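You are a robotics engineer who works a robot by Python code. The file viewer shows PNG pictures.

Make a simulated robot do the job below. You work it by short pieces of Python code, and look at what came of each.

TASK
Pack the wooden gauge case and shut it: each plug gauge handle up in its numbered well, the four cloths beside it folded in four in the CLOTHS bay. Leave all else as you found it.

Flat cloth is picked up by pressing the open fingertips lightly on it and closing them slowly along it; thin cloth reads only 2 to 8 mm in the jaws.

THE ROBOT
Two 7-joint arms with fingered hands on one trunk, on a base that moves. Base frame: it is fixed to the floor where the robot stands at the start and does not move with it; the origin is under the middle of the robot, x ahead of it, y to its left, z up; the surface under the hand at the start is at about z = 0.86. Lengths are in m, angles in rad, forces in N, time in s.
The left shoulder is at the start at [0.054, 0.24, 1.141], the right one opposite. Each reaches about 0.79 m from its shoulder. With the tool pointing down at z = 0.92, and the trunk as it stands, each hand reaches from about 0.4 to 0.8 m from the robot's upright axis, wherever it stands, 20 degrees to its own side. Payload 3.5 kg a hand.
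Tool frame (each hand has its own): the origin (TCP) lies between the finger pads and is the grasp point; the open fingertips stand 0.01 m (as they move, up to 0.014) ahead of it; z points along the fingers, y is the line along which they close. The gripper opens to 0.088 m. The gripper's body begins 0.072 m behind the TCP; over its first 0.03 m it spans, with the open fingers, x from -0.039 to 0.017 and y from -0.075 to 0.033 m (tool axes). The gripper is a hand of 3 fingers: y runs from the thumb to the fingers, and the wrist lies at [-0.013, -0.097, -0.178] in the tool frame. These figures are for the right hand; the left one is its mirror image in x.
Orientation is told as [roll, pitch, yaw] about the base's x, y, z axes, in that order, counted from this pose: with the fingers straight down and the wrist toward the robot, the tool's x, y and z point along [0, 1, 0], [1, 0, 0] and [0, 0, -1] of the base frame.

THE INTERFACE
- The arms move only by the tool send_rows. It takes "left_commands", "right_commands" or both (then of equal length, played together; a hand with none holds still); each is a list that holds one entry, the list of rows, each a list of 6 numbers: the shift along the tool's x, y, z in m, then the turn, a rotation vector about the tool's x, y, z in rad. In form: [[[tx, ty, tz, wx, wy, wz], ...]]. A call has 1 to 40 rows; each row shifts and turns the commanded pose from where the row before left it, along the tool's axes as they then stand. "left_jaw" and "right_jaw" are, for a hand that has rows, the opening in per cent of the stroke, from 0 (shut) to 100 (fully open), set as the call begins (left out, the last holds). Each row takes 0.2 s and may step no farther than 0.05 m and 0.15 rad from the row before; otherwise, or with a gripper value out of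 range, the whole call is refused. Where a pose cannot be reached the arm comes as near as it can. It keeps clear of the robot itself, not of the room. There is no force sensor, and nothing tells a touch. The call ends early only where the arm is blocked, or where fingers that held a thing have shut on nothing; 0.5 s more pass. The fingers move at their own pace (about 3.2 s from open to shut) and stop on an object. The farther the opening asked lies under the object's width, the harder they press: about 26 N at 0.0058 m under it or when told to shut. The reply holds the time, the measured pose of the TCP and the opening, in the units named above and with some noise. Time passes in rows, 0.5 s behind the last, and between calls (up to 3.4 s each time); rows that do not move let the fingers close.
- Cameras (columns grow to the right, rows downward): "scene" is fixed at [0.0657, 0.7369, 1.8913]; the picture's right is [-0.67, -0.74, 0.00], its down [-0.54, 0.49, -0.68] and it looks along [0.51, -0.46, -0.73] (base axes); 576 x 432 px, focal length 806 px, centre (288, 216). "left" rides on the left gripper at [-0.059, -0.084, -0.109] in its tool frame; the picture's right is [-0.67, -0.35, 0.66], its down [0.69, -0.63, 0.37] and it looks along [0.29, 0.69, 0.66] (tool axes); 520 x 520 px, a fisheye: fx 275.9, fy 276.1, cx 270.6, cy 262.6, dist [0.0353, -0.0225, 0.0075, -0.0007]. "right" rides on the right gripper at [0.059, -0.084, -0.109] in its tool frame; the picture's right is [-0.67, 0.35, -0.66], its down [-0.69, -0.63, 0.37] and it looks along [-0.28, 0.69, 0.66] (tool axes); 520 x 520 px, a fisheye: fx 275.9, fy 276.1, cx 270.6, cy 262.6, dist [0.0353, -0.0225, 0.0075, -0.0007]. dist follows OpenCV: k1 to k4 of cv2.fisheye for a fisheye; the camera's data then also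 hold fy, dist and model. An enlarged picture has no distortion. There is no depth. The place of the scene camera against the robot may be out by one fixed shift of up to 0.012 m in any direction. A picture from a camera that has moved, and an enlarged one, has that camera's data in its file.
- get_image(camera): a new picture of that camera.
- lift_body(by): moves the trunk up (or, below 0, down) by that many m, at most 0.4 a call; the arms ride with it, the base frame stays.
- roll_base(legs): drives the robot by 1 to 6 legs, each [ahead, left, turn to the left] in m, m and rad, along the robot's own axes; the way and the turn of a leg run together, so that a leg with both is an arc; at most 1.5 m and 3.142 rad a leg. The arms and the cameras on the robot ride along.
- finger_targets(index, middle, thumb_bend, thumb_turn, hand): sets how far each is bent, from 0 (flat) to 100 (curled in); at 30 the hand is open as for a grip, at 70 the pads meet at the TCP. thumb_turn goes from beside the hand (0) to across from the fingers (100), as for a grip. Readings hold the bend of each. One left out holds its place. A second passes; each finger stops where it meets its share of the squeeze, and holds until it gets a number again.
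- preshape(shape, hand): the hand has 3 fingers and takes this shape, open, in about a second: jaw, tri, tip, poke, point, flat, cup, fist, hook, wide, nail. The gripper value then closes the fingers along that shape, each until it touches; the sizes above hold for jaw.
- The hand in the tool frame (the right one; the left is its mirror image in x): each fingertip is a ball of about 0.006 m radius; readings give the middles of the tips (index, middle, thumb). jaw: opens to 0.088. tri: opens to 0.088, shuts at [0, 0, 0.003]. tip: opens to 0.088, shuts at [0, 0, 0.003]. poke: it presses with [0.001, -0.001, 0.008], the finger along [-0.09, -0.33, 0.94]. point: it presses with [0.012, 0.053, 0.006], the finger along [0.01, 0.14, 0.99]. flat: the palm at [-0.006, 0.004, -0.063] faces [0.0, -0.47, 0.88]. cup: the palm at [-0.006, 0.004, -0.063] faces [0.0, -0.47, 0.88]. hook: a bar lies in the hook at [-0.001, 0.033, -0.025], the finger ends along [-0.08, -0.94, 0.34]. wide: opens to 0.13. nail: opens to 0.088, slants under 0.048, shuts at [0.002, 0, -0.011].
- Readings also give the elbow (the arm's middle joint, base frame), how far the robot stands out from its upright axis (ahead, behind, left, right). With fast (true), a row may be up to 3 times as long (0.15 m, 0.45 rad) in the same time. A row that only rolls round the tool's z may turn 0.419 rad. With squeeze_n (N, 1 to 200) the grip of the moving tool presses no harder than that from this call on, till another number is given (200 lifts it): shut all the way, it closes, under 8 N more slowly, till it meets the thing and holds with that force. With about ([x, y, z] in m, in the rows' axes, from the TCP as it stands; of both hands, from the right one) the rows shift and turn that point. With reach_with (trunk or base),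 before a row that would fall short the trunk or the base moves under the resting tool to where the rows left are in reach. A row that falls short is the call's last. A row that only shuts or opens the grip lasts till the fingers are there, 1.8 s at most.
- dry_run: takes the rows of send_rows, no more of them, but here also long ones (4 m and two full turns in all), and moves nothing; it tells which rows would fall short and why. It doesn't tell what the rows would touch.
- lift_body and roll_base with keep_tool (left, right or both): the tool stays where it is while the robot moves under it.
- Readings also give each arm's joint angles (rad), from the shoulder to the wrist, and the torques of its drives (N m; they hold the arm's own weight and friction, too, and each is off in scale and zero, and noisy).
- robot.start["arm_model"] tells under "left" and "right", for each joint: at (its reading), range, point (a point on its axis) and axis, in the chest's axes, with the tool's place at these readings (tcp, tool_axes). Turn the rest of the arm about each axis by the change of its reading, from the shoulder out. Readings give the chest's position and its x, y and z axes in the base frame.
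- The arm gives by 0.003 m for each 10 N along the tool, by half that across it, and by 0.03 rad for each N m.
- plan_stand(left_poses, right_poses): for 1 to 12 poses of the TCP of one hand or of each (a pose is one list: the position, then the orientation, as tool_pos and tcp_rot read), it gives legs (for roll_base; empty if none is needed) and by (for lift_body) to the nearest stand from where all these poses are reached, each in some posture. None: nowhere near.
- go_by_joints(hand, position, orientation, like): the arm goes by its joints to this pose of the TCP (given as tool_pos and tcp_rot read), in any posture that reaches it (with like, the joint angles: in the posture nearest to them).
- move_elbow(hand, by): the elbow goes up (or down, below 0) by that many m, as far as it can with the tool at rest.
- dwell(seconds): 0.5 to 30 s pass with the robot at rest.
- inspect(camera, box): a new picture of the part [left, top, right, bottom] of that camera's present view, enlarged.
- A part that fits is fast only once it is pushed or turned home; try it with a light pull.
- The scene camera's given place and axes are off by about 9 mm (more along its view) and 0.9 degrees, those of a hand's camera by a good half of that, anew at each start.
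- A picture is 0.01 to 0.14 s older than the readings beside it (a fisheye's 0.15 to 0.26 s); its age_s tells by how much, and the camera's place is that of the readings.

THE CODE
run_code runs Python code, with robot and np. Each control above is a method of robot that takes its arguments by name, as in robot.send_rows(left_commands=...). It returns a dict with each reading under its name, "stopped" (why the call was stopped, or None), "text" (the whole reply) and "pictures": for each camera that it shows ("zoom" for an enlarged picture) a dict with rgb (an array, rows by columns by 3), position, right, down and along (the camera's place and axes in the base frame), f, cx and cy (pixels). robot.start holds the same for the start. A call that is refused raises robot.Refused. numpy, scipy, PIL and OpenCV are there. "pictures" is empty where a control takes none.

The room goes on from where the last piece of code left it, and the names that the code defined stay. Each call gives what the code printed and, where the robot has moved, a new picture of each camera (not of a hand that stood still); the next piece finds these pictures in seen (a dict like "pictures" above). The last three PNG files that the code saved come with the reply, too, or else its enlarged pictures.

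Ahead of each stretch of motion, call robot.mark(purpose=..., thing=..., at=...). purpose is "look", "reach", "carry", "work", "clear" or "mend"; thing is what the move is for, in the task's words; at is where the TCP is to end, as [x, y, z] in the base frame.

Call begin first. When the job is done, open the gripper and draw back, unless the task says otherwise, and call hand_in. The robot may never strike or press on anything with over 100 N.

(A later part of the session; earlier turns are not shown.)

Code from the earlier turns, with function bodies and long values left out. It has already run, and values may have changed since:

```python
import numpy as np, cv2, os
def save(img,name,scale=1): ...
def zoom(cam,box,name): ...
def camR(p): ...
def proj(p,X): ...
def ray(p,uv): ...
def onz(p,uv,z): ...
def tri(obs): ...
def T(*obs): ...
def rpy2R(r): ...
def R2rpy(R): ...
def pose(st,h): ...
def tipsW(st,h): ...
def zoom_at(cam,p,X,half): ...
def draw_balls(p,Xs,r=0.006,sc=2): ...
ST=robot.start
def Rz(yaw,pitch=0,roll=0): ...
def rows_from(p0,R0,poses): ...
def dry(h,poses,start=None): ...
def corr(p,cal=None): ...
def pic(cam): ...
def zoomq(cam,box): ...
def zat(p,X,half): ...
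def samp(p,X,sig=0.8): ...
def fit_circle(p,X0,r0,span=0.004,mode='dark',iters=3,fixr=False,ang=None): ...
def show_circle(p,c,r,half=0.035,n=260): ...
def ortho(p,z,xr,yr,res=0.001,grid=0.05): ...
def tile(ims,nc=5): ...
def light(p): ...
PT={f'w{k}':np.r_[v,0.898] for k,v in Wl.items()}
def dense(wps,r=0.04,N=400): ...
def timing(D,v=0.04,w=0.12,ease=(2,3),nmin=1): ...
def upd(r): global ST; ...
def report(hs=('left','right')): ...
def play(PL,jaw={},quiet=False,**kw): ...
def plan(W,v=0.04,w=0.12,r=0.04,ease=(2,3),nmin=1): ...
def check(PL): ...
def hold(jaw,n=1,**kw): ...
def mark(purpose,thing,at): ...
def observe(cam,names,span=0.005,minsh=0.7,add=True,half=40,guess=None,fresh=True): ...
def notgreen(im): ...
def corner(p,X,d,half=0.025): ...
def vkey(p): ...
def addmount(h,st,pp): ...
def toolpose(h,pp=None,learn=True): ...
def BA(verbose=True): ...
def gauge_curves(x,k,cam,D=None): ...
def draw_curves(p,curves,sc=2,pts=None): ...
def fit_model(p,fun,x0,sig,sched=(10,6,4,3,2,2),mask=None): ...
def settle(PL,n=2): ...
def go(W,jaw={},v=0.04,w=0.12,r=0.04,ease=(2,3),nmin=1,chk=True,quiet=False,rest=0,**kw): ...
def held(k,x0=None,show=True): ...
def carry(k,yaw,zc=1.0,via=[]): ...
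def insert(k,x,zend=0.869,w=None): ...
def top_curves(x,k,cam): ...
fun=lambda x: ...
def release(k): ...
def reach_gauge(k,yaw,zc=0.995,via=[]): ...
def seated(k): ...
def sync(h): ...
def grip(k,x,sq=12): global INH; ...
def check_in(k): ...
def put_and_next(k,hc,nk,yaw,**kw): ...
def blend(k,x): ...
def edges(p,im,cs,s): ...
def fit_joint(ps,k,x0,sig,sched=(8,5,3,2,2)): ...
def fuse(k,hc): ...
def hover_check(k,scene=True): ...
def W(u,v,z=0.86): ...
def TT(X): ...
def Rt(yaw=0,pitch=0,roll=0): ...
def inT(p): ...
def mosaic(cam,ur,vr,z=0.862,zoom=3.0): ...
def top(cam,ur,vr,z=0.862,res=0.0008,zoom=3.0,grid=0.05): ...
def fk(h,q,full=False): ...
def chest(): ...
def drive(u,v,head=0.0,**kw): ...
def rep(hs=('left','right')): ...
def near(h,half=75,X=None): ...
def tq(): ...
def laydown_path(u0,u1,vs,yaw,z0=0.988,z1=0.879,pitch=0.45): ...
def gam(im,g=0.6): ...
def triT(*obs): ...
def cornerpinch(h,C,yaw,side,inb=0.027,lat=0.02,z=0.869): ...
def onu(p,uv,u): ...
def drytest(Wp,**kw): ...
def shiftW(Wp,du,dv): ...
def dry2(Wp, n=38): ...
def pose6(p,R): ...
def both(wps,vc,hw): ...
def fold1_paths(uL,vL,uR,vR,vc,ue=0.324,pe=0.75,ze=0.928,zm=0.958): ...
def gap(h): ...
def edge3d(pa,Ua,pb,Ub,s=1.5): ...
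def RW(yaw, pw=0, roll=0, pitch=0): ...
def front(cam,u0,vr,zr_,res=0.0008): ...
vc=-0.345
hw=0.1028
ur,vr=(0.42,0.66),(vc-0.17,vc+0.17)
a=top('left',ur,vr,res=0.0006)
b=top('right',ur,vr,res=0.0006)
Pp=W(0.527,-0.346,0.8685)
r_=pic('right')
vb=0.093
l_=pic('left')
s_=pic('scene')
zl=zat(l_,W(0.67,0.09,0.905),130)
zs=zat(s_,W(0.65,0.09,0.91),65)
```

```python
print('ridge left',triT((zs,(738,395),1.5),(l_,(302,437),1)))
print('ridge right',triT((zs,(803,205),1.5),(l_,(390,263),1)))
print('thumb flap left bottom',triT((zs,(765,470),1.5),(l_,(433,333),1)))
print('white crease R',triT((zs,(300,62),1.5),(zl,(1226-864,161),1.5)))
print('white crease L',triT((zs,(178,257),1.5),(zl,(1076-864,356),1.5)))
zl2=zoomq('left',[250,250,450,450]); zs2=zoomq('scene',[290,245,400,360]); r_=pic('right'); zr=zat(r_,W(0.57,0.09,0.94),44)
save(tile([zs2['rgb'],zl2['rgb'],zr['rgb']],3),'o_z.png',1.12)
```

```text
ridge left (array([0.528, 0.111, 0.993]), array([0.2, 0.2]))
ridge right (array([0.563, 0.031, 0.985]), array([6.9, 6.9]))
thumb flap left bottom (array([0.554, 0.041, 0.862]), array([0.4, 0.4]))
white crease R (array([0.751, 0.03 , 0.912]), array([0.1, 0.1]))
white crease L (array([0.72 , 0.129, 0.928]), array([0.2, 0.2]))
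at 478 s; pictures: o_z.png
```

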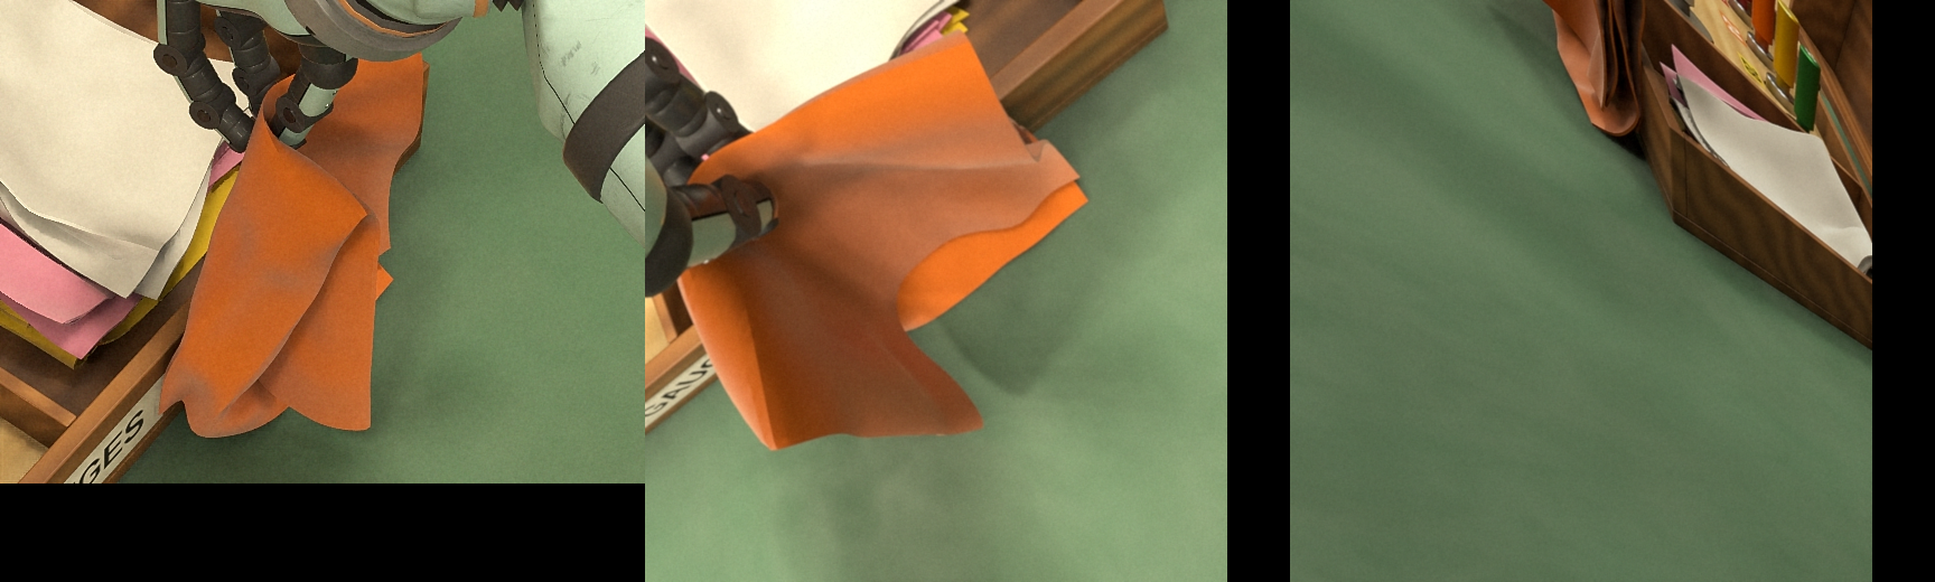

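```python
go({'left':[(W(0.64,vb,0.976),Rt(-0.12,0.3),0.03),(W(0.695,vb,0.952),Rt(-0.2,0.46,-0.1))]},v=0.02,ease=(2,2),rest=1)
l_=pic('left'); s_=pic('scene'); r_=pic('right')
zl=near('left',200); zs=zat(s_,W(0.66,0.09,0.92),60); zr=zat(r_,W(0.66,0.09,0.94),44)
save(tile([zs['rgb'],zl['rgb'],zr['rgb']],3),'o_z.png',1.12)
```

```text
left pos [0.6694 0.2115 0.95  ] rpy [-0.098  0.456 -0.024] err mm [ 0.7  0.5 -2. ] rot err [ 0.002 -0.004  0.003] open 0.0 elbow [0.398, 0.118, 1.125]
t 482.9 stopped None
at 483 s; pictures: scene, left, o_z.png
```

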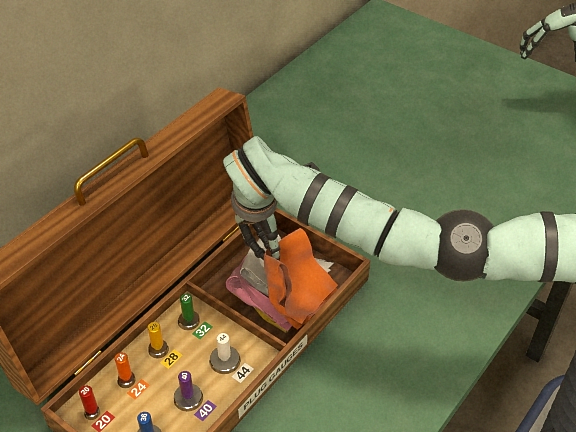

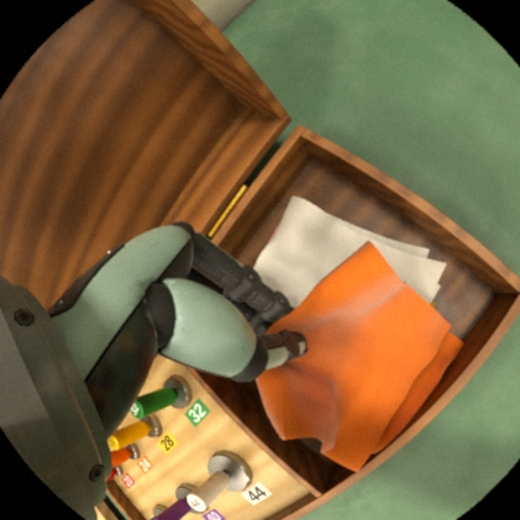

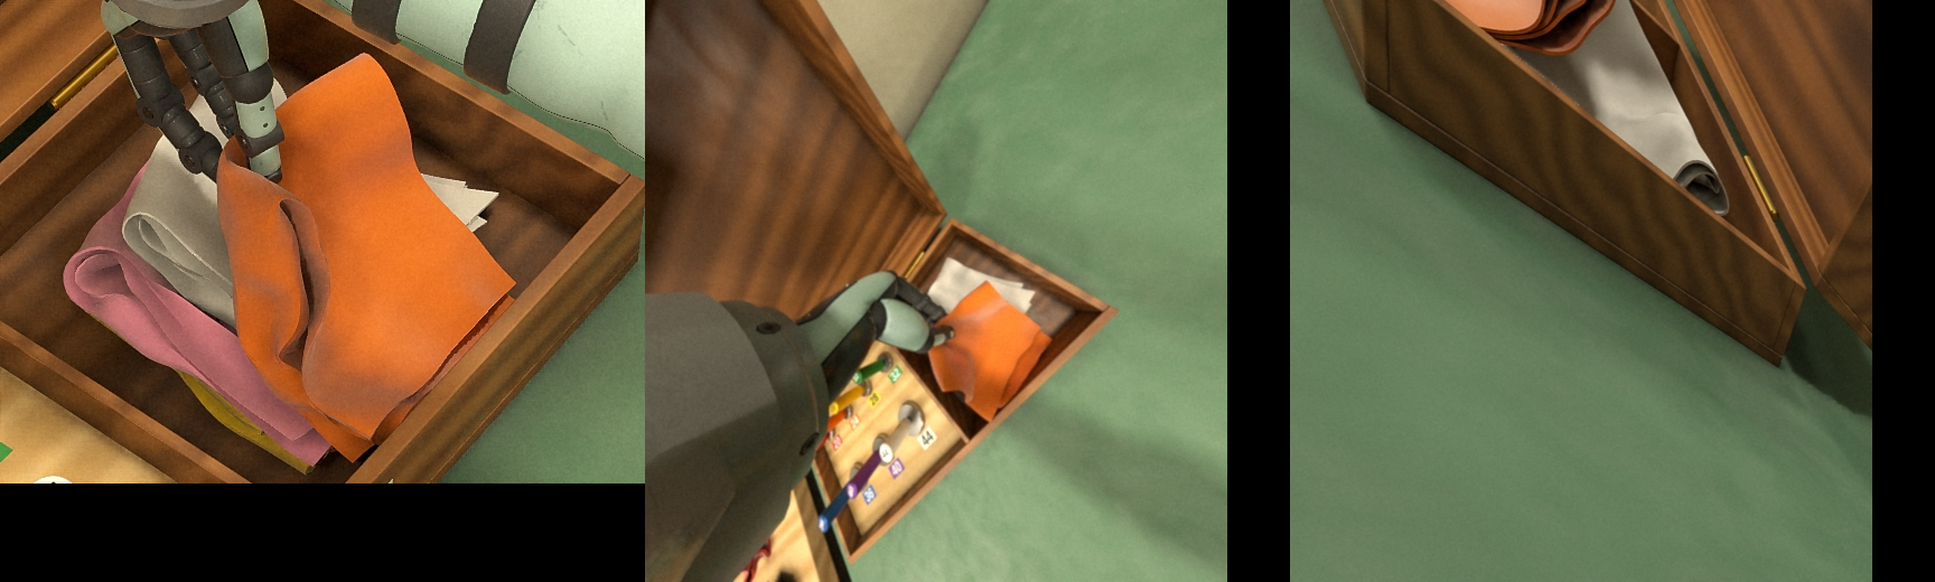

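```python
go({'left':[(W(0.716,vb,0.943),Rt(-0.2,0.45,-0.1),0.01),(W(0.731,vb,0.934),Rt(-0.2,0.38,-0.1))]},v=0.014,ease=(1,2))
mark('clear','orange cloth',W(0.745,vb,0.975))
hold({'left':36},5)
l_=pic('left'); s_=pic('scene'); r_=pic('right')
zl=near('left',170); zs=zat(s_,W(0.68,0.09,0.92),60); zr=zat(r_,W(0.70,0.09,0.94),44)
save(tile([zs['rgb'],zl['rgb'],zr['rgb']],3),'o_z.png',1.12)
```

```text
DRY: left hand would fall short: row 2, 3 (row 2: the arm is stretched; short by 0.005 m and 0.0 rad; the last pose is in reach with the trunk moved by -0.05 m; with reach_with the robot looks for a place from which the rows are in reach)
left fingertips at the last pose, as now bent (base frame): [[0.704, 0.212, 0.931], [0.703, 0.227, 0.93], [0.692, 0.217, 0.935]]
Traceback (most recent call last):
  File "code169", line 1, in <module>
    go({'left':[(W(0.716,vb,0.943),Rt(-0.2,0.45,-0.1),0.01),(W(0.731,vb,0.934),Rt(-0.2,0.38,-0.1))]},v=0.014,ease=(1,2))
    ~~^^^^^^^^^^^^^^^^^^^^^^^^^^^^^^^^^^^^^^^^^^^^^^^^^^^^^^^^^^^^^^^^^^^^^^^^^^^^^^^^^^^^^^^^^^^^^^^^^^^^^^^^^^^^^^^^^^
  File "code21", line 6, in go
    if chk and not check(PL): raise RuntimeError('not in reach')
                              ^^^^^^^^^^^^^^^^^^^^^^^^^^^^^^^^^^
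RuntimeError: not in reach
at 485 s; pictures: scene
```

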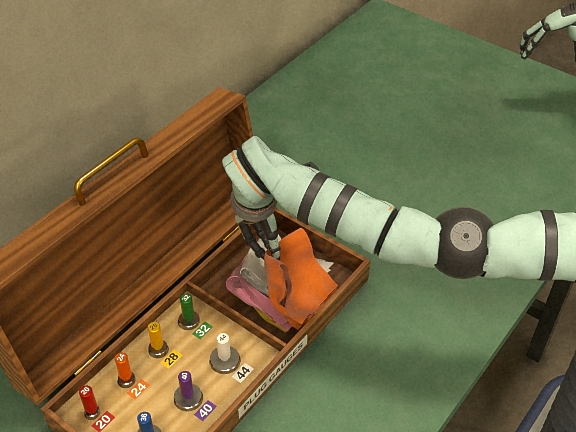

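```python
go({'left':[(W(0.716,vb-0.002,0.943),Rt(-0.18,0.38,-0.03),0.01),(W(0.732,vb-0.002,0.934),Rt(-0.15,0.29,0.0))]},v=0.014,ease=(1,2))
mark('clear','orange cloth',W(0.745,vb,0.975))
hold({'left':36},5)
l_=pic('left'); s_=pic('scene'); r_=pic('right')
zl=near('left',170); zs=zat(s_,W(0.68,0.09,0.92),60); zr=zat(r_,W(0.70,0.09,0.94),44)
save(tile([zs['rgb'],zl['rgb'],zr['rgb']],3),'o_z.png',1.12)
```

```text
left pos [0.7057 0.2154 0.9324] rpy [-0.003  0.286  0.019] err mm [ 0.2  0.  -1.6] rot err [-0.003 -0.004 -0.003] open 0.0 elbow [0.393, 0.121, 1.11]
t 488.9 stopped None
left pos [0.7057 0.2154 0.9325] rpy [-0.003  0.286  0.019] err mm [ 0.2  0.  -1.5] rot err [-0.003 -0.004 -0.003] open 0.0314 elbow [0.393, 0.121, 1.11]
t 490.8 stopped None
at 491 s; pictures: scene, left, o_z.png
```

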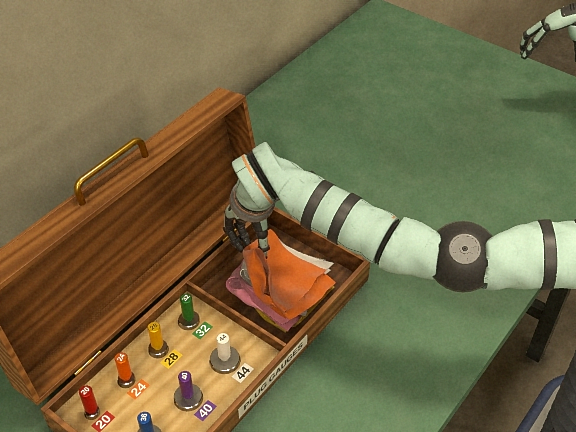

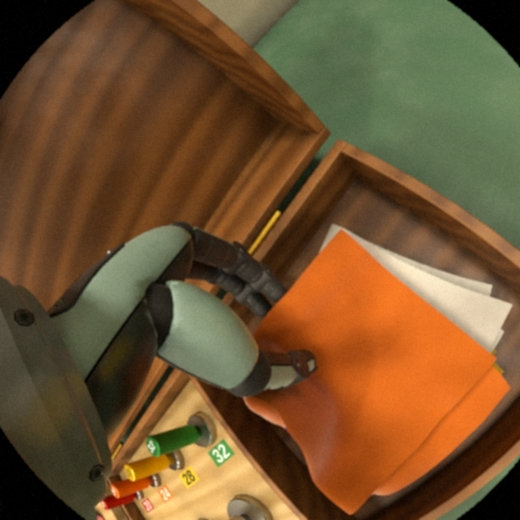

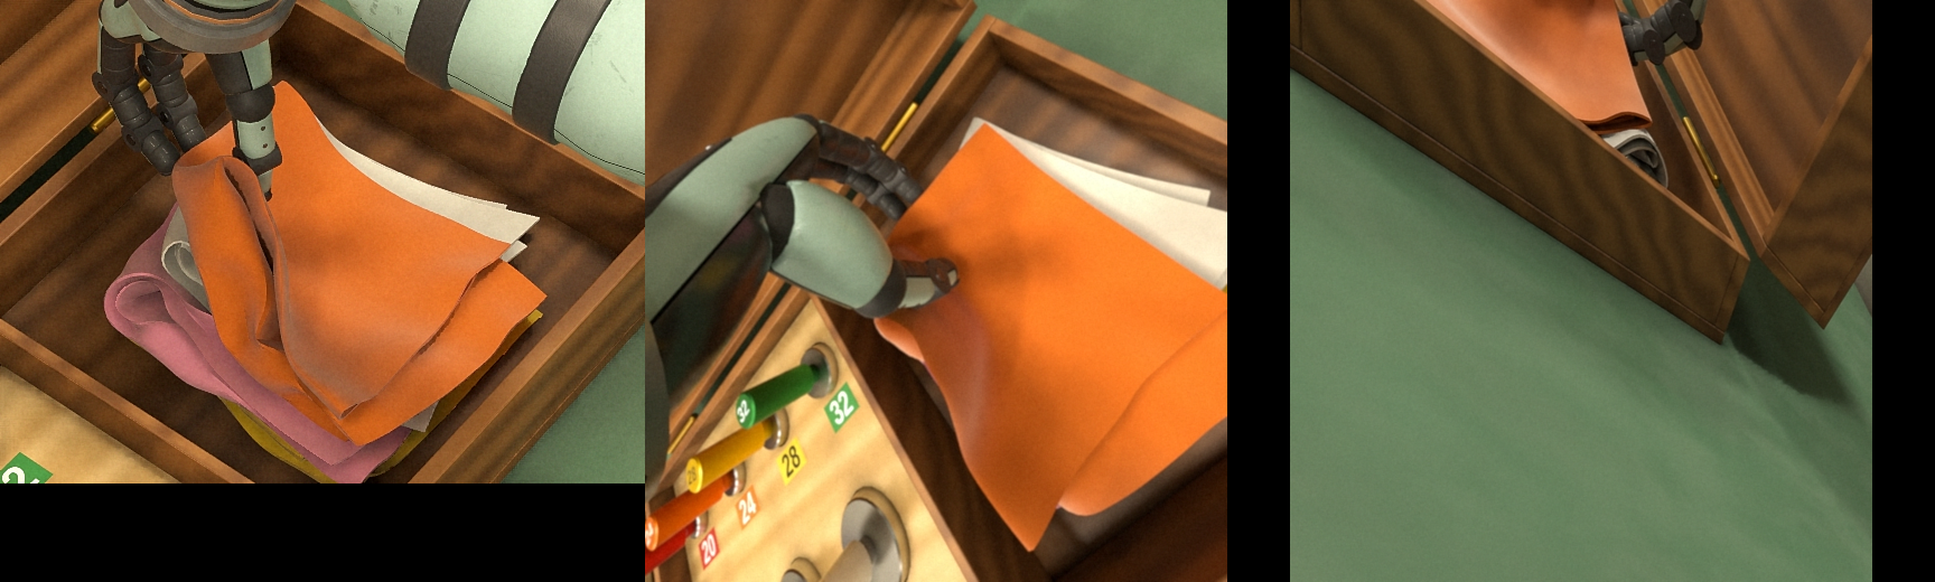

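```python
print('curl top',triT((zs,(232,158),1.12),(zl,(876-645,320),1.12)))
print('near-left top layer',triT((zs,(343,418),1.12),(zl,(1030-645,548),1.12)))
print('near-right top layer',triT((zs,(512,243),1.12),(l_,(493,356),1)))
print('near-right bottom layer',triT((zs,(546,296),1.12),(l_,(509,387),1)))
print('far-right',triT((zs,(283,81),1.12),(zl,(986-645,123),1.12)))
p,R=toolpose('left')
for f in ST['left_fingertips']: print(TT(p+R@np.array(f)).round(4))
```

```text
curl top (array([0.707, 0.111, 0.971]), array([1.3, 1.3]))
near-left top layer (array([0.622, 0.151, 0.919]), array([0.2, 0.2]))
near-right top layer (array([0.632, 0.03 , 0.897]), array([1.5, 1.5]))
near-right bottom layer (array([0.609, 0.037, 0.889]), array([0.3, 0.3]))
far-right (array([0.745, 0.031, 0.918]), array([0.2, 0.2]))
[0.7516 0.0828 0.9239]
[0.754  0.0963 0.9231]
[0.7093 0.0941 0.9375]
at 493 s; pictures: none, as the robot has not moved
```

```python
mark('work','orange cloth',W(0.738,0.148,0.94))
go({'left':[(W(0.735,0.118,0.941),Rt(-0.05,0.2),0.012),(W(0.738,0.148,0.939),Rt(0.05,0.1))]},v=0.011,ease=(1,2),rest=1)
l_=pic('left'); s_=pic('scene'); r_=pic('right')
zl=near('left',170); zs=zat(s_,W(0.68,0.10,0.92),60); zr=zat(r_,W(0.70,0.09,0.94),44)
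save(tile([zs['rgb'],zl['rgb'],zr['rgb']],3),'o_z.png',1.12)
```

```text
left pos [0.7013 0.2725 0.9384] rpy [-0.002  0.1    0.222] err mm [-0.3 -0.  -0.6] rot err [-0.002 -0.    -0.   ] open 0.0314 elbow [0.357, 0.15, 1.101]
t 495.9 stopped None
at 496 s; pictures: scene, left, o_z.png
```

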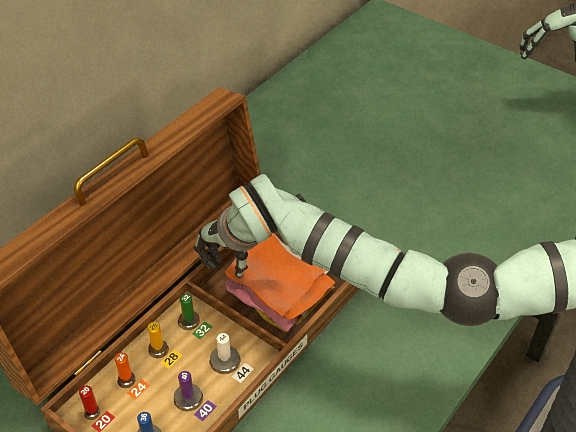

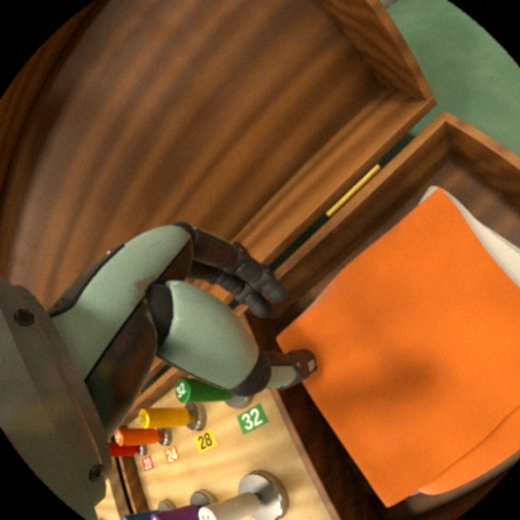

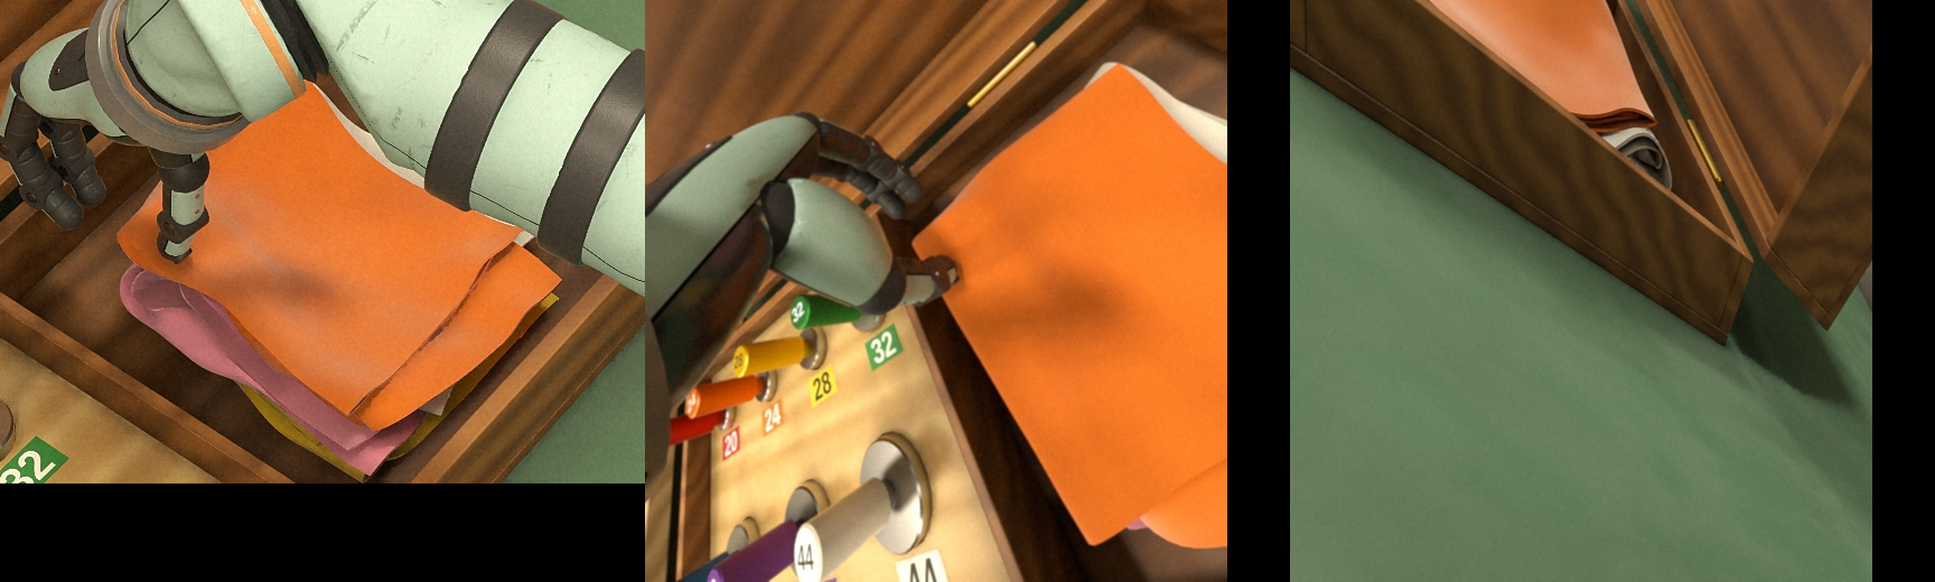

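```python
mark('clear','orange cloth',W(0.62,-0.02,1.13))
go({'left':[(W(0.735,0.148,0.975),Rt(0.03,0.08),0.02),(W(0.67,0.05,1.07),Rt(0.0,-0.2),0.05),(W(0.62,-0.03,1.13),Rt(0.0,-0.45))]},jaw={'left':60},v=0.035,ease=(3,3),rest=2)
l_=pic('left'); s_=pic('scene')
zl=zat(l_,W(0.68,0.09,0.92),70); zs=zat(s_,W(0.68,0.09,0.91),58)
save(tile([zs['rgb'],zl['rgb'],top('scene',(0.56,0.82),(-0.04,0.22),z=0.915,res=0.0005)],3),'stack.png',1.12)
```

```text
left pos [0.6156 0.0768 1.1294] rpy [ 0.    -0.452  0.173] err mm [-0.3 -0.1 -0.6] rot err [ 0.    -0.002  0.   ] open 0.0523 elbow [0.217, 0.21, 1.165]
t 499.7 stopped None
at 500 s; pictures: scene, left, stack.png
```

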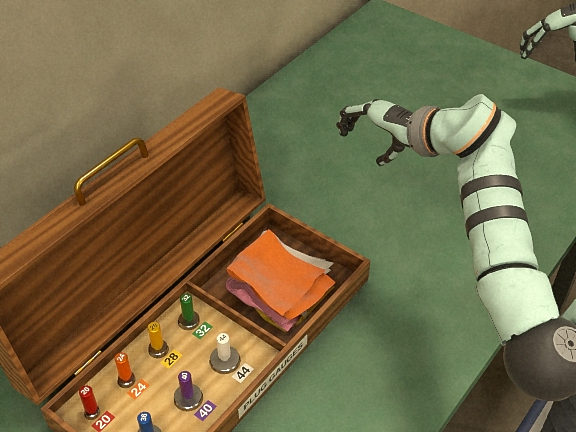

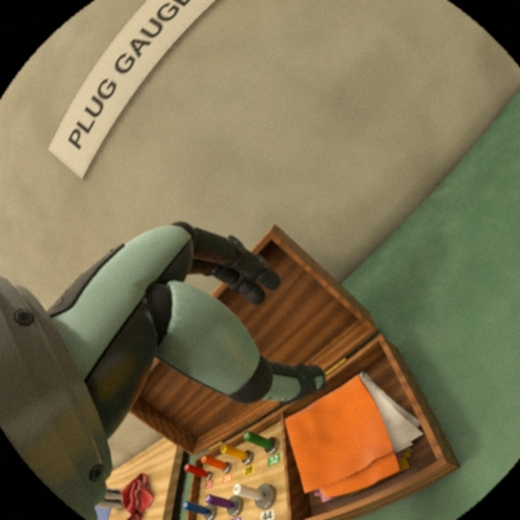

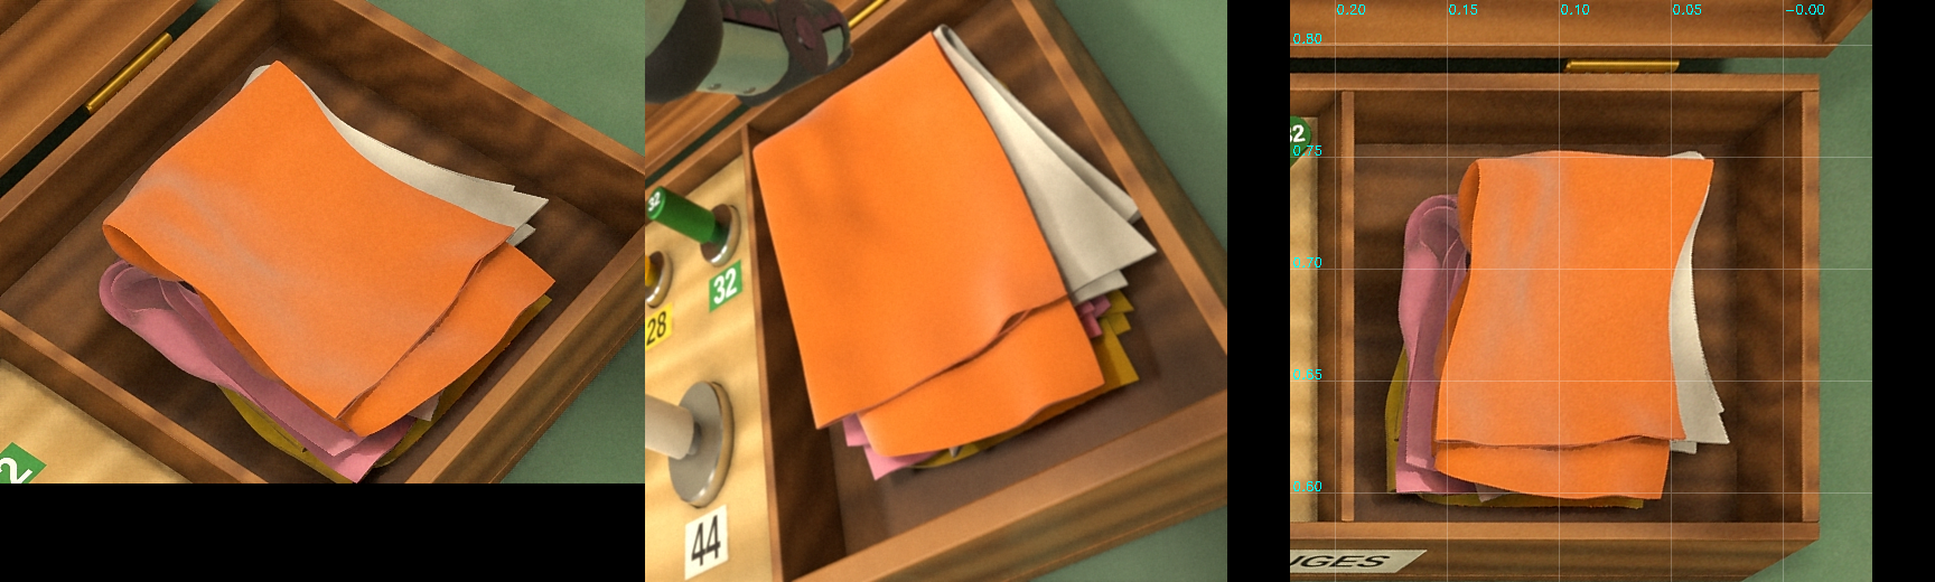

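```python
l_=pic('left'); s_=pic('scene')
zs1=zoomq('scene',[190,75,300,240]); zl1=zoomq('left',[245,205,405,365]); zs2=zoomq('scene',[55,120,175,215]); zsign=zoomq('left',[30,0,240,210])
save(tile([zs1['rgb'],zl1['rgb']],2),'lid1.png',1.7)
save(tile([zs2['rgb'],zsign['rgb']],2),'lid2.png',1.7)
print([k for k in PT]); print({k:np.round(v,3).tolist() for k,v in PT.items() if hasattr(v,'__len__') and len(np.shape(v))==1})
```

```text
['w20', 'w24', 'w28', 'w32', 'w36', 'w40', 'w44', 'g44', 'g28', 'g20', 'g40', 'g32', 'g24', 'g36', 'cpFL', 'cpFR', 'cpBR', 'cyBL', 'cyBR', 'cyFR', 'cyFL', 'cwBL', 'cwBR', 'cpBL', 'cwFL', 'cwFR']
{'w20': [0.656, 0.555, 0.89], 'w24': [0.667, 0.49, 0.89], 'w28': [0.678, 0.425, 0.89], 'w32': [0.69, 0.36, 0.89], 'w36': [0.57, 0.52, 0.89], 'w40': [0.584, 0.442, 0.89], 'w44': [0.598, 0.365, 0.89], 'g44': [0.408, 0.578, 0.94], 'g28': [0.556, 0.624, 0.94], 'g20': [0.452, 0.353, 0.94], 'g40': [0.371, 0.277, 0.94], 'g32': [0.498, 0.202, 0.94], 'g24': [0.466, 0.137, 0.94], 'g36': [0.482, 0.08, 0.94], 'cpFL': [0.687, 0.008, 0.862], 'cpFR': [0.737, -0.248, 0.862], 'cpBR': [0.997, -0.201, 0.862], 'cyBL': [0.662, -0.004, 0.862], 'cyBR': [0.693, -0.263, 0.862], 'cyFR': [0.432, -0.291, 0.862], 'cyFL': [0.4, -0.032, 0.862], 'cwBL': [0.702, -0.301, 0.862], 'cwBR': [0.756, -0.555, 0.862], 'cpBL': [0.951, 0.055, 0.862], 'cwFL': [0.444, -0.352, 0.862], 'cwFR': [0.498, -0.607, 0.862]}
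at 502 s; pictures: lid1.png, lid2.png
```

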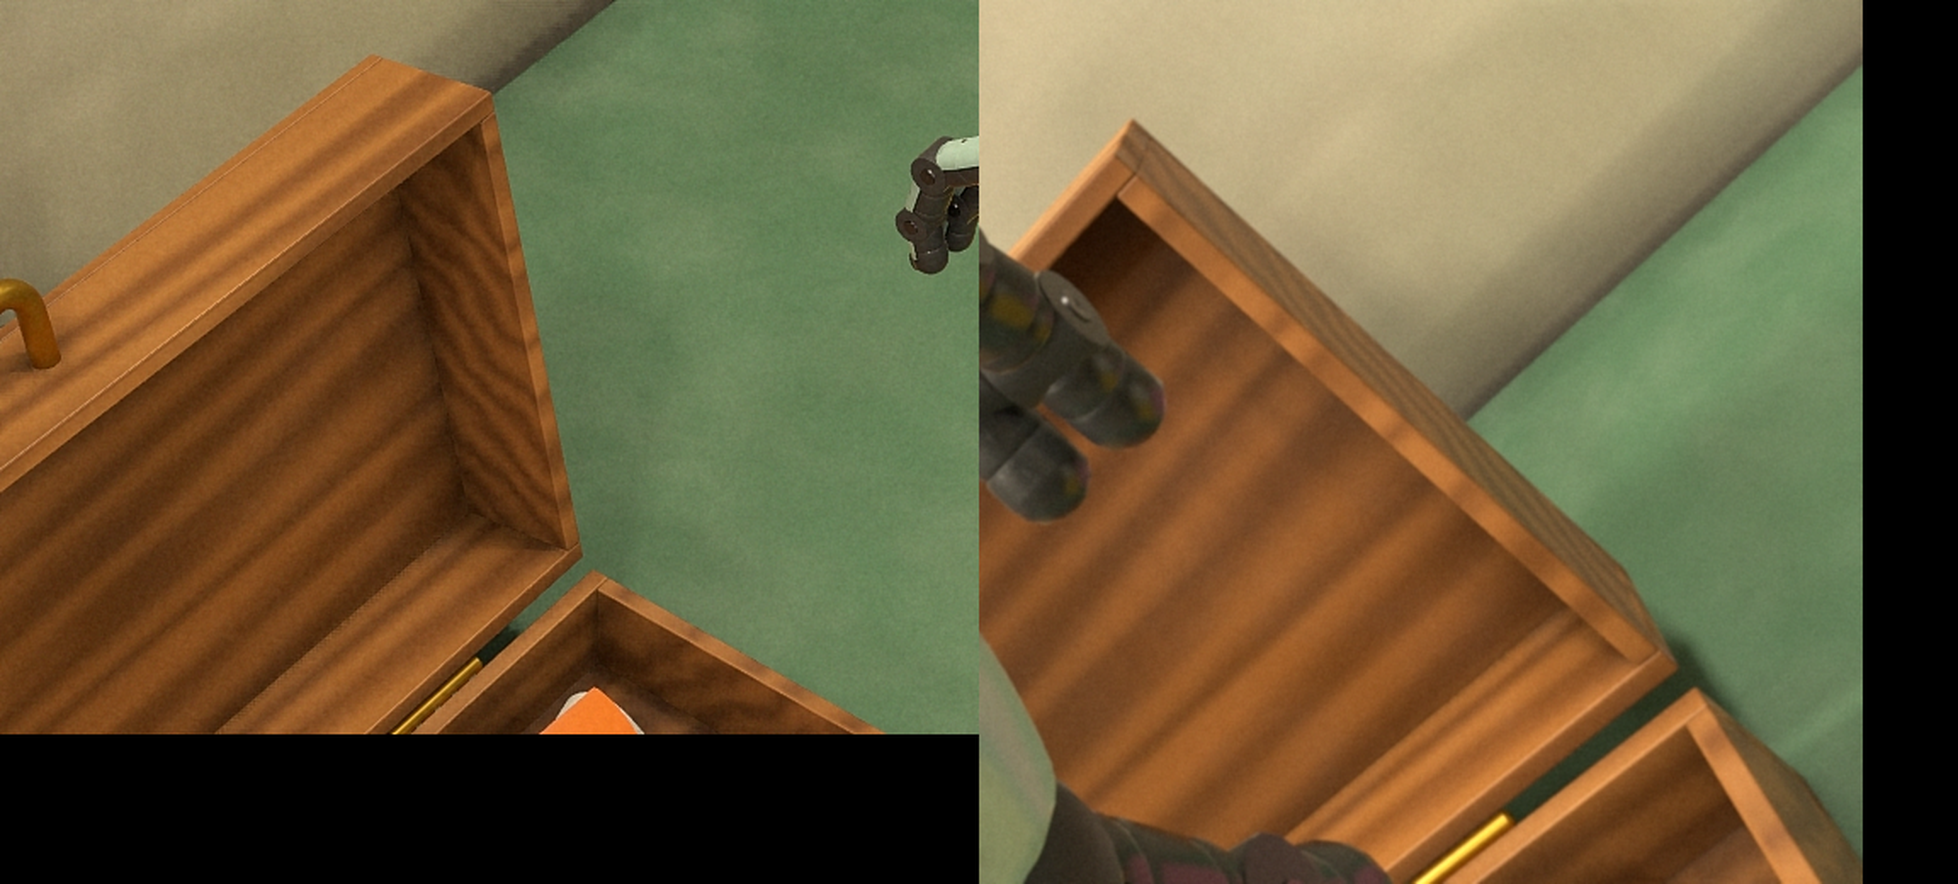

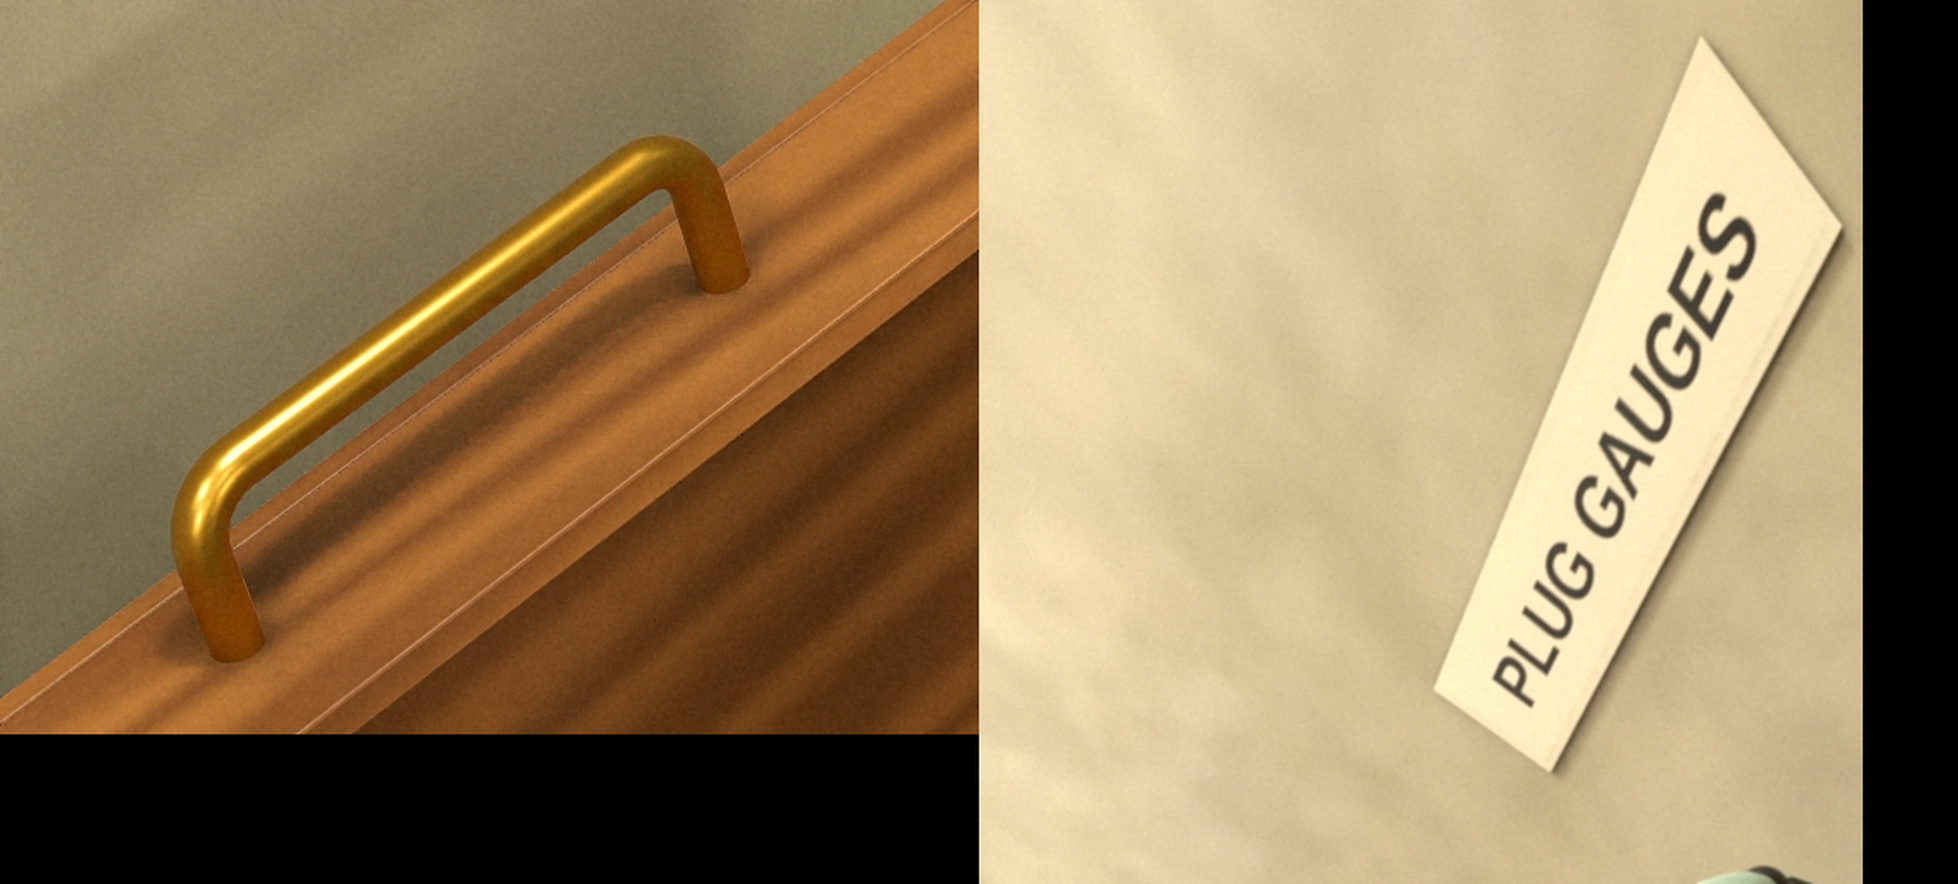

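```python
s=1.7
Tr,e=triT((zs1,(492,93),s),(zl1,(1133-979,120),s)); print('lid rim top right',Tr,e)
Br,e=triT((zs1,(582,555),s),(zl1,(1676-979,667),s)); print('lid rim bottom right',Br,e)
Cb,e=triT((zs1,(594,570),s),(zl1,(1697-979,687),s)); print('case back right top',Cb,e)
Hg,e=triT((zs1,(479,663),s),(zl1,(1508-979,819),s)); print('hinge pin right end',Hg,e)
def onplane(p,uv,P0,n):
    q=inT(p); d=ray(q,np.array(uv,float)); t=np.dot(P0-q['position'],n)/np.dot(d,n); return q['position']+t*d
Tb=onplane(zs1,np.array([376,55])/s,Tr,np.array([0,1.,0])); print('lid top back corner',Tb.round(4))
Ib=onplane(zs1,np.array([470,512])/s,Tr+[0,0.008,0],np.array([0,1.,0])); print('lid inner bottom corner',Ib.round(4))
er=(Tr-Br); er[1]=0; Lr=np.linalg.norm(er); er/=Lr; en=np.array([er[2],0,-er[0]])
print('lid length',Lr,'angle open deg',90+np.degrees(np.arctan2(er[0],er[2])),'depth',np.dot(Tb-Tr,en),'inner depth',np.dot(Ib-Br,en))
f1=onplane(zs2,np.array([724,277])/s,Tr,er); f2=onplane(zs2,np.array([237,645])/s,Tr,er); print('feet',f1.round(4),f2.round(4),np.dot(f1-Tr,en),np.dot(f2-Tr,en))
fm=(f1+f2)/2
for uv in [(620,182),(440,308),(260,432)]:
    b=onplane(zs2,np.array(uv)/s,fm,en); print('bar',b.round(4),np.dot(b-fm,er).round(4))
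q=inT(zs2); print('bar dia',45/s/q['f']*np.linalg.norm(b-q['position']))
```

```text
lid rim top right [ 0.837 -0.027  1.117] [3.7 3.7]
lid rim bottom right [ 0.796 -0.02   0.914] [0.1 0.1]
case back right top [ 0.791 -0.021  0.909] [0.2 0.2]
hinge pin right end [0.793 0.045 0.911] [0.1 0.1]
lid top back corner [ 0.892 -0.027  1.103]
lid inner bottom corner [ 0.8513 -0.019   0.9044]
lid length 0.20709901013766333 angle open deg 101.41844707819908 depth 0.05665056136790699 inner depth 0.056086564673734275
feet [0.8636 0.1671 1.1116] [0.8634 0.2878 1.1117] 0.027127084929728422 0.026983157471553786
bar [0.8697 0.1821 1.1423] 0.0312
bar [0.8699 0.2263 1.1433] 0.0323
bar [0.8702 0.2684 1.1446] 0.0336
bar dia 0.008048944193878159
at 502 s; pictures: none, as the robot has not moved
```

```python
HG=np.array([0.793,0.911]); BAR=np.array([0.870,1.1435]); VB=0.2275; A0=np.radians(101.4)
def lidpath(bar,vb,p0=-0.35,p1=-0.95,depth=0.010,a_end=A0,n=24,a_start=0.0):
    r=bar-HG; out=[]
    for a in np.linspace(a_start,a_end,n):
        b=HG+np.array([r[0]*np.cos(a)-r[1]*np.sin(a), r[0]*np.sin(a)+r[1]*np.cos(a)])
        R_=Rt(0,p0+(p1-p0)*a/A0); out.append((W(b[0],vb,b[1])+R_[:,2]*depth,R_,0.0))
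    return out
lp=lidpath(BAR,VB); print(TT(lp[0][0]).round(4),TT(lp[-1][0]).round(4))
x,y,hd=ST['robot x, y, heading']; B=TT([x,y,0])[:2]; print(B)
for vb_ in (-0.12,-0.08,-0.04):
    for p0,p1 in [(-0.35,-0.95),(-0.45,-0.85)]:
        lp=lidpath(BAR,VB,p0,p1,n=9)
        seq=[(lp[0][0]-lp[0][1][:,2]*0.06,lp[0][1])]+lp+[(lp[-1][0]-lp[-1][1][:,2]*0.05,lp[-1][1])]
        print(vb_,p0,p1); dry2(shiftW({'left':seq},0.088-B[0],vb_-B[1]),n=33)
```

```text
[0.8734 0.2275 1.1341] [0.558  0.2275 0.9347]
[ 0.08963317 -0.35517128]
-0.12 -0.35 -0.95
per 3 | every row is in reach
-0.12 -0.45 -0.85
per 3 | every row is in reach
-0.08 -0.35 -0.95
per 3 | every row is in reach
-0.08 -0.45 -0.85
per 3 | every row is in reach
-0.04 -0.35 -0.95
per 3 | every row is in reach
-0.04 -0.45 -0.85
per 3 | left hand would fall short: row 33 (row 33: joint 4 at its end (1 is at the shoulder); short by 0.012 m and 0.0 rad; another posture of the arm reaches the last pose; with reach_with the robot looks for a place from which the rows are in reach)
at 505 s; pictures: scene
```

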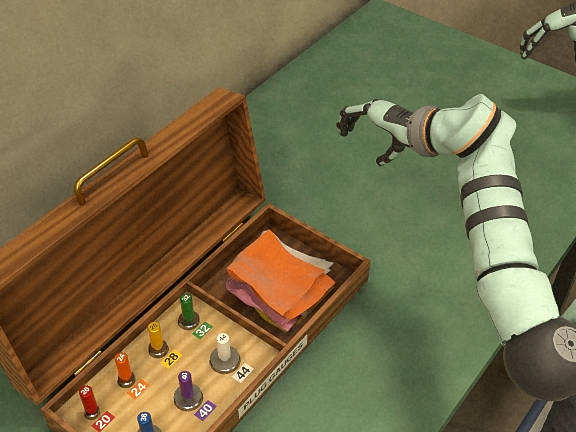

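```python
zs=zoomq('scene',[55,275,265,432]); zl=zoomq('left',[170,410,290,520])
save(tile([zs['rgb'],zl['rgb']],2),'gauges.png',1.7)
```

```text
at 507 s; pictures: gauges.png
```

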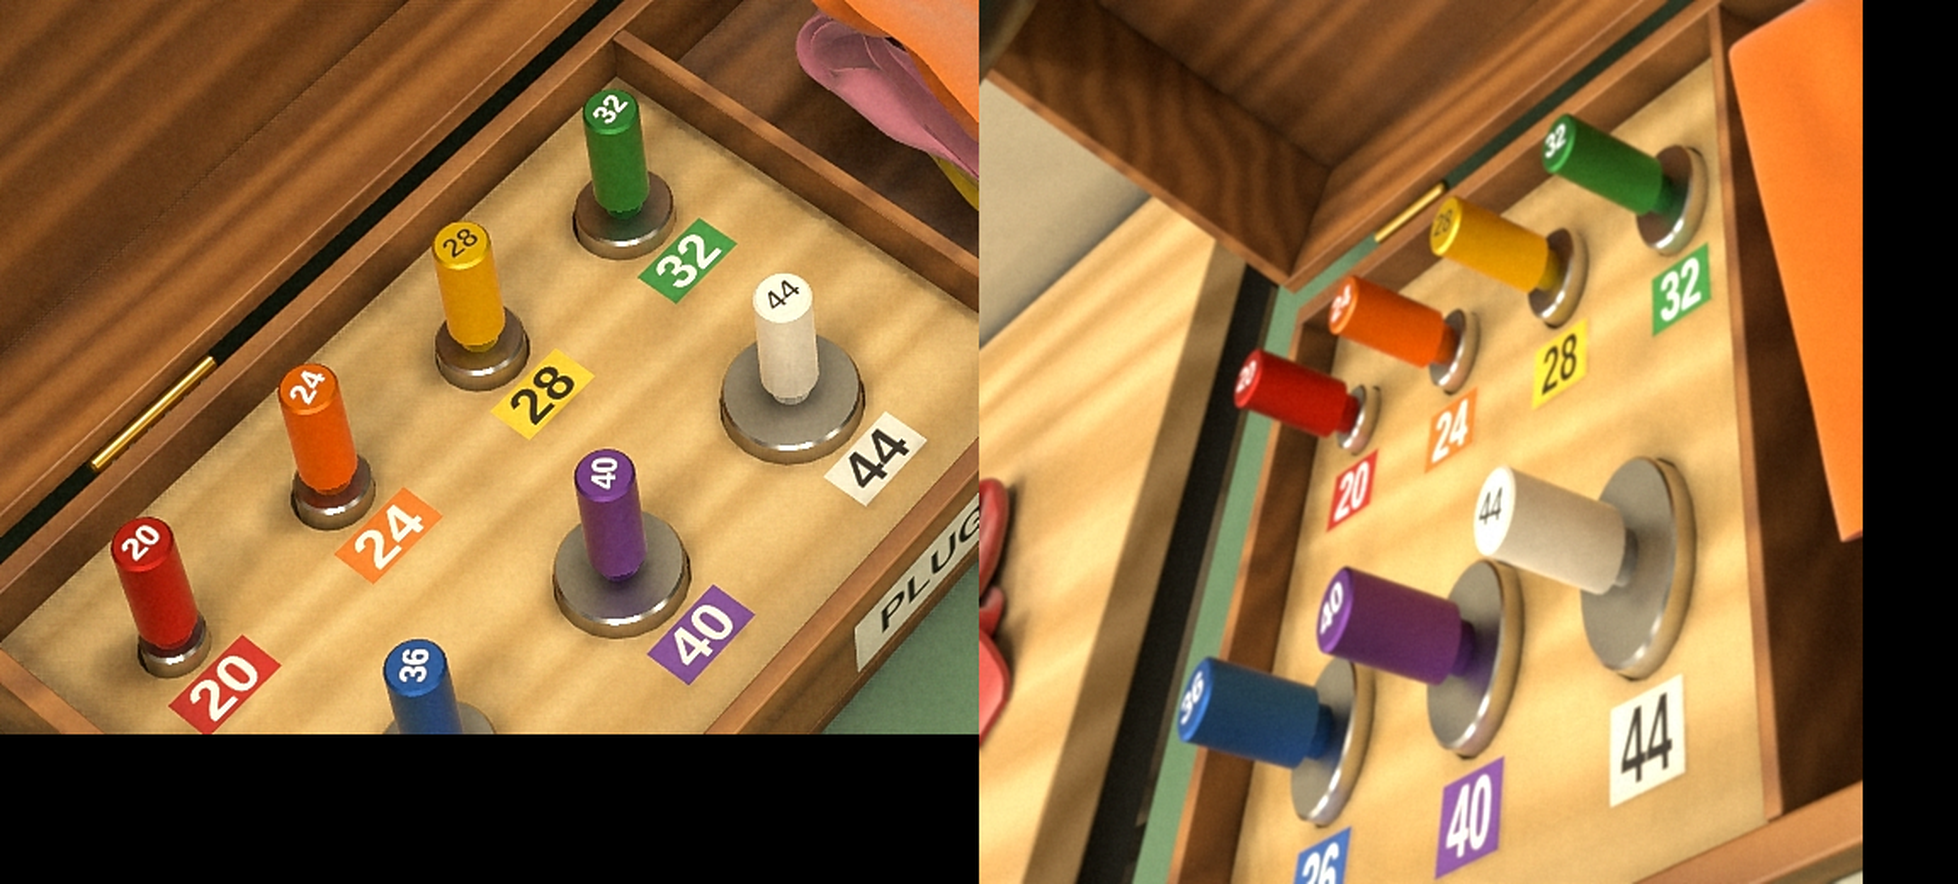

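```python
lp=lidpath(BAR,VB)
mark('reach','lid of the gauge case',lp[0][0])
drive(0.088,-0.10)
pre=lp[0][0]-lp[0][1][:,2]*0.052
go({'left':[(W(0.76,VB,1.195),Rt(0,-0.38),0.05),(pre,lp[0][1])]},jaw={'left':50},v=0.04,ease=(2,3),rest=2)
rep(('left',))
l_=pic('left'); s_=pic('scene'); r_=pic('right')
Xb=W(BAR[0],VB,BAR[1])
zl=zat(l_,Xb,150); zs=zat(s_,Xb,50)
ims=[]
for z_ in (zl,zs):
    im=z_['rgb'].copy(); q=inT(z_)
    for v_ in np.arange(0.18,0.28,0.0158):
        u=proj(q,np.array([BAR[0],v_,BAR[1]])); cv2.circle(im,(int(u[0]),int(u[1])),2,(0,255,255),1)
    ims.append(im)
save(tile(ims,2),'lid1.png',1.7)
```

```text
base [ 0.0846 -0.1006  0.    ] 0.0014 None 509.1
left pos [0.8033 0.3705 1.1834] rpy [ 0.003 -0.353  0.173] err mm [-0.5 -0.6  0.4] rot err [ 0.003 -0.002  0.001] open 0.0444 elbow [0.389, 0.321, 1.197]
t 512.4 stopped None
left T [0.855  0.227  1.1834] cmd [0.8556 0.2275 1.183 ] rpy [ 0.003 -0.353  0.   ] open 0.0444 elbowT [0.44 0.25 1.2 ] q [1.627, 0.81, -0.56, 0.721, 1.258, -1.264, 0.487]
at 513 s; pictures: scene, right, left, lid1.png
```

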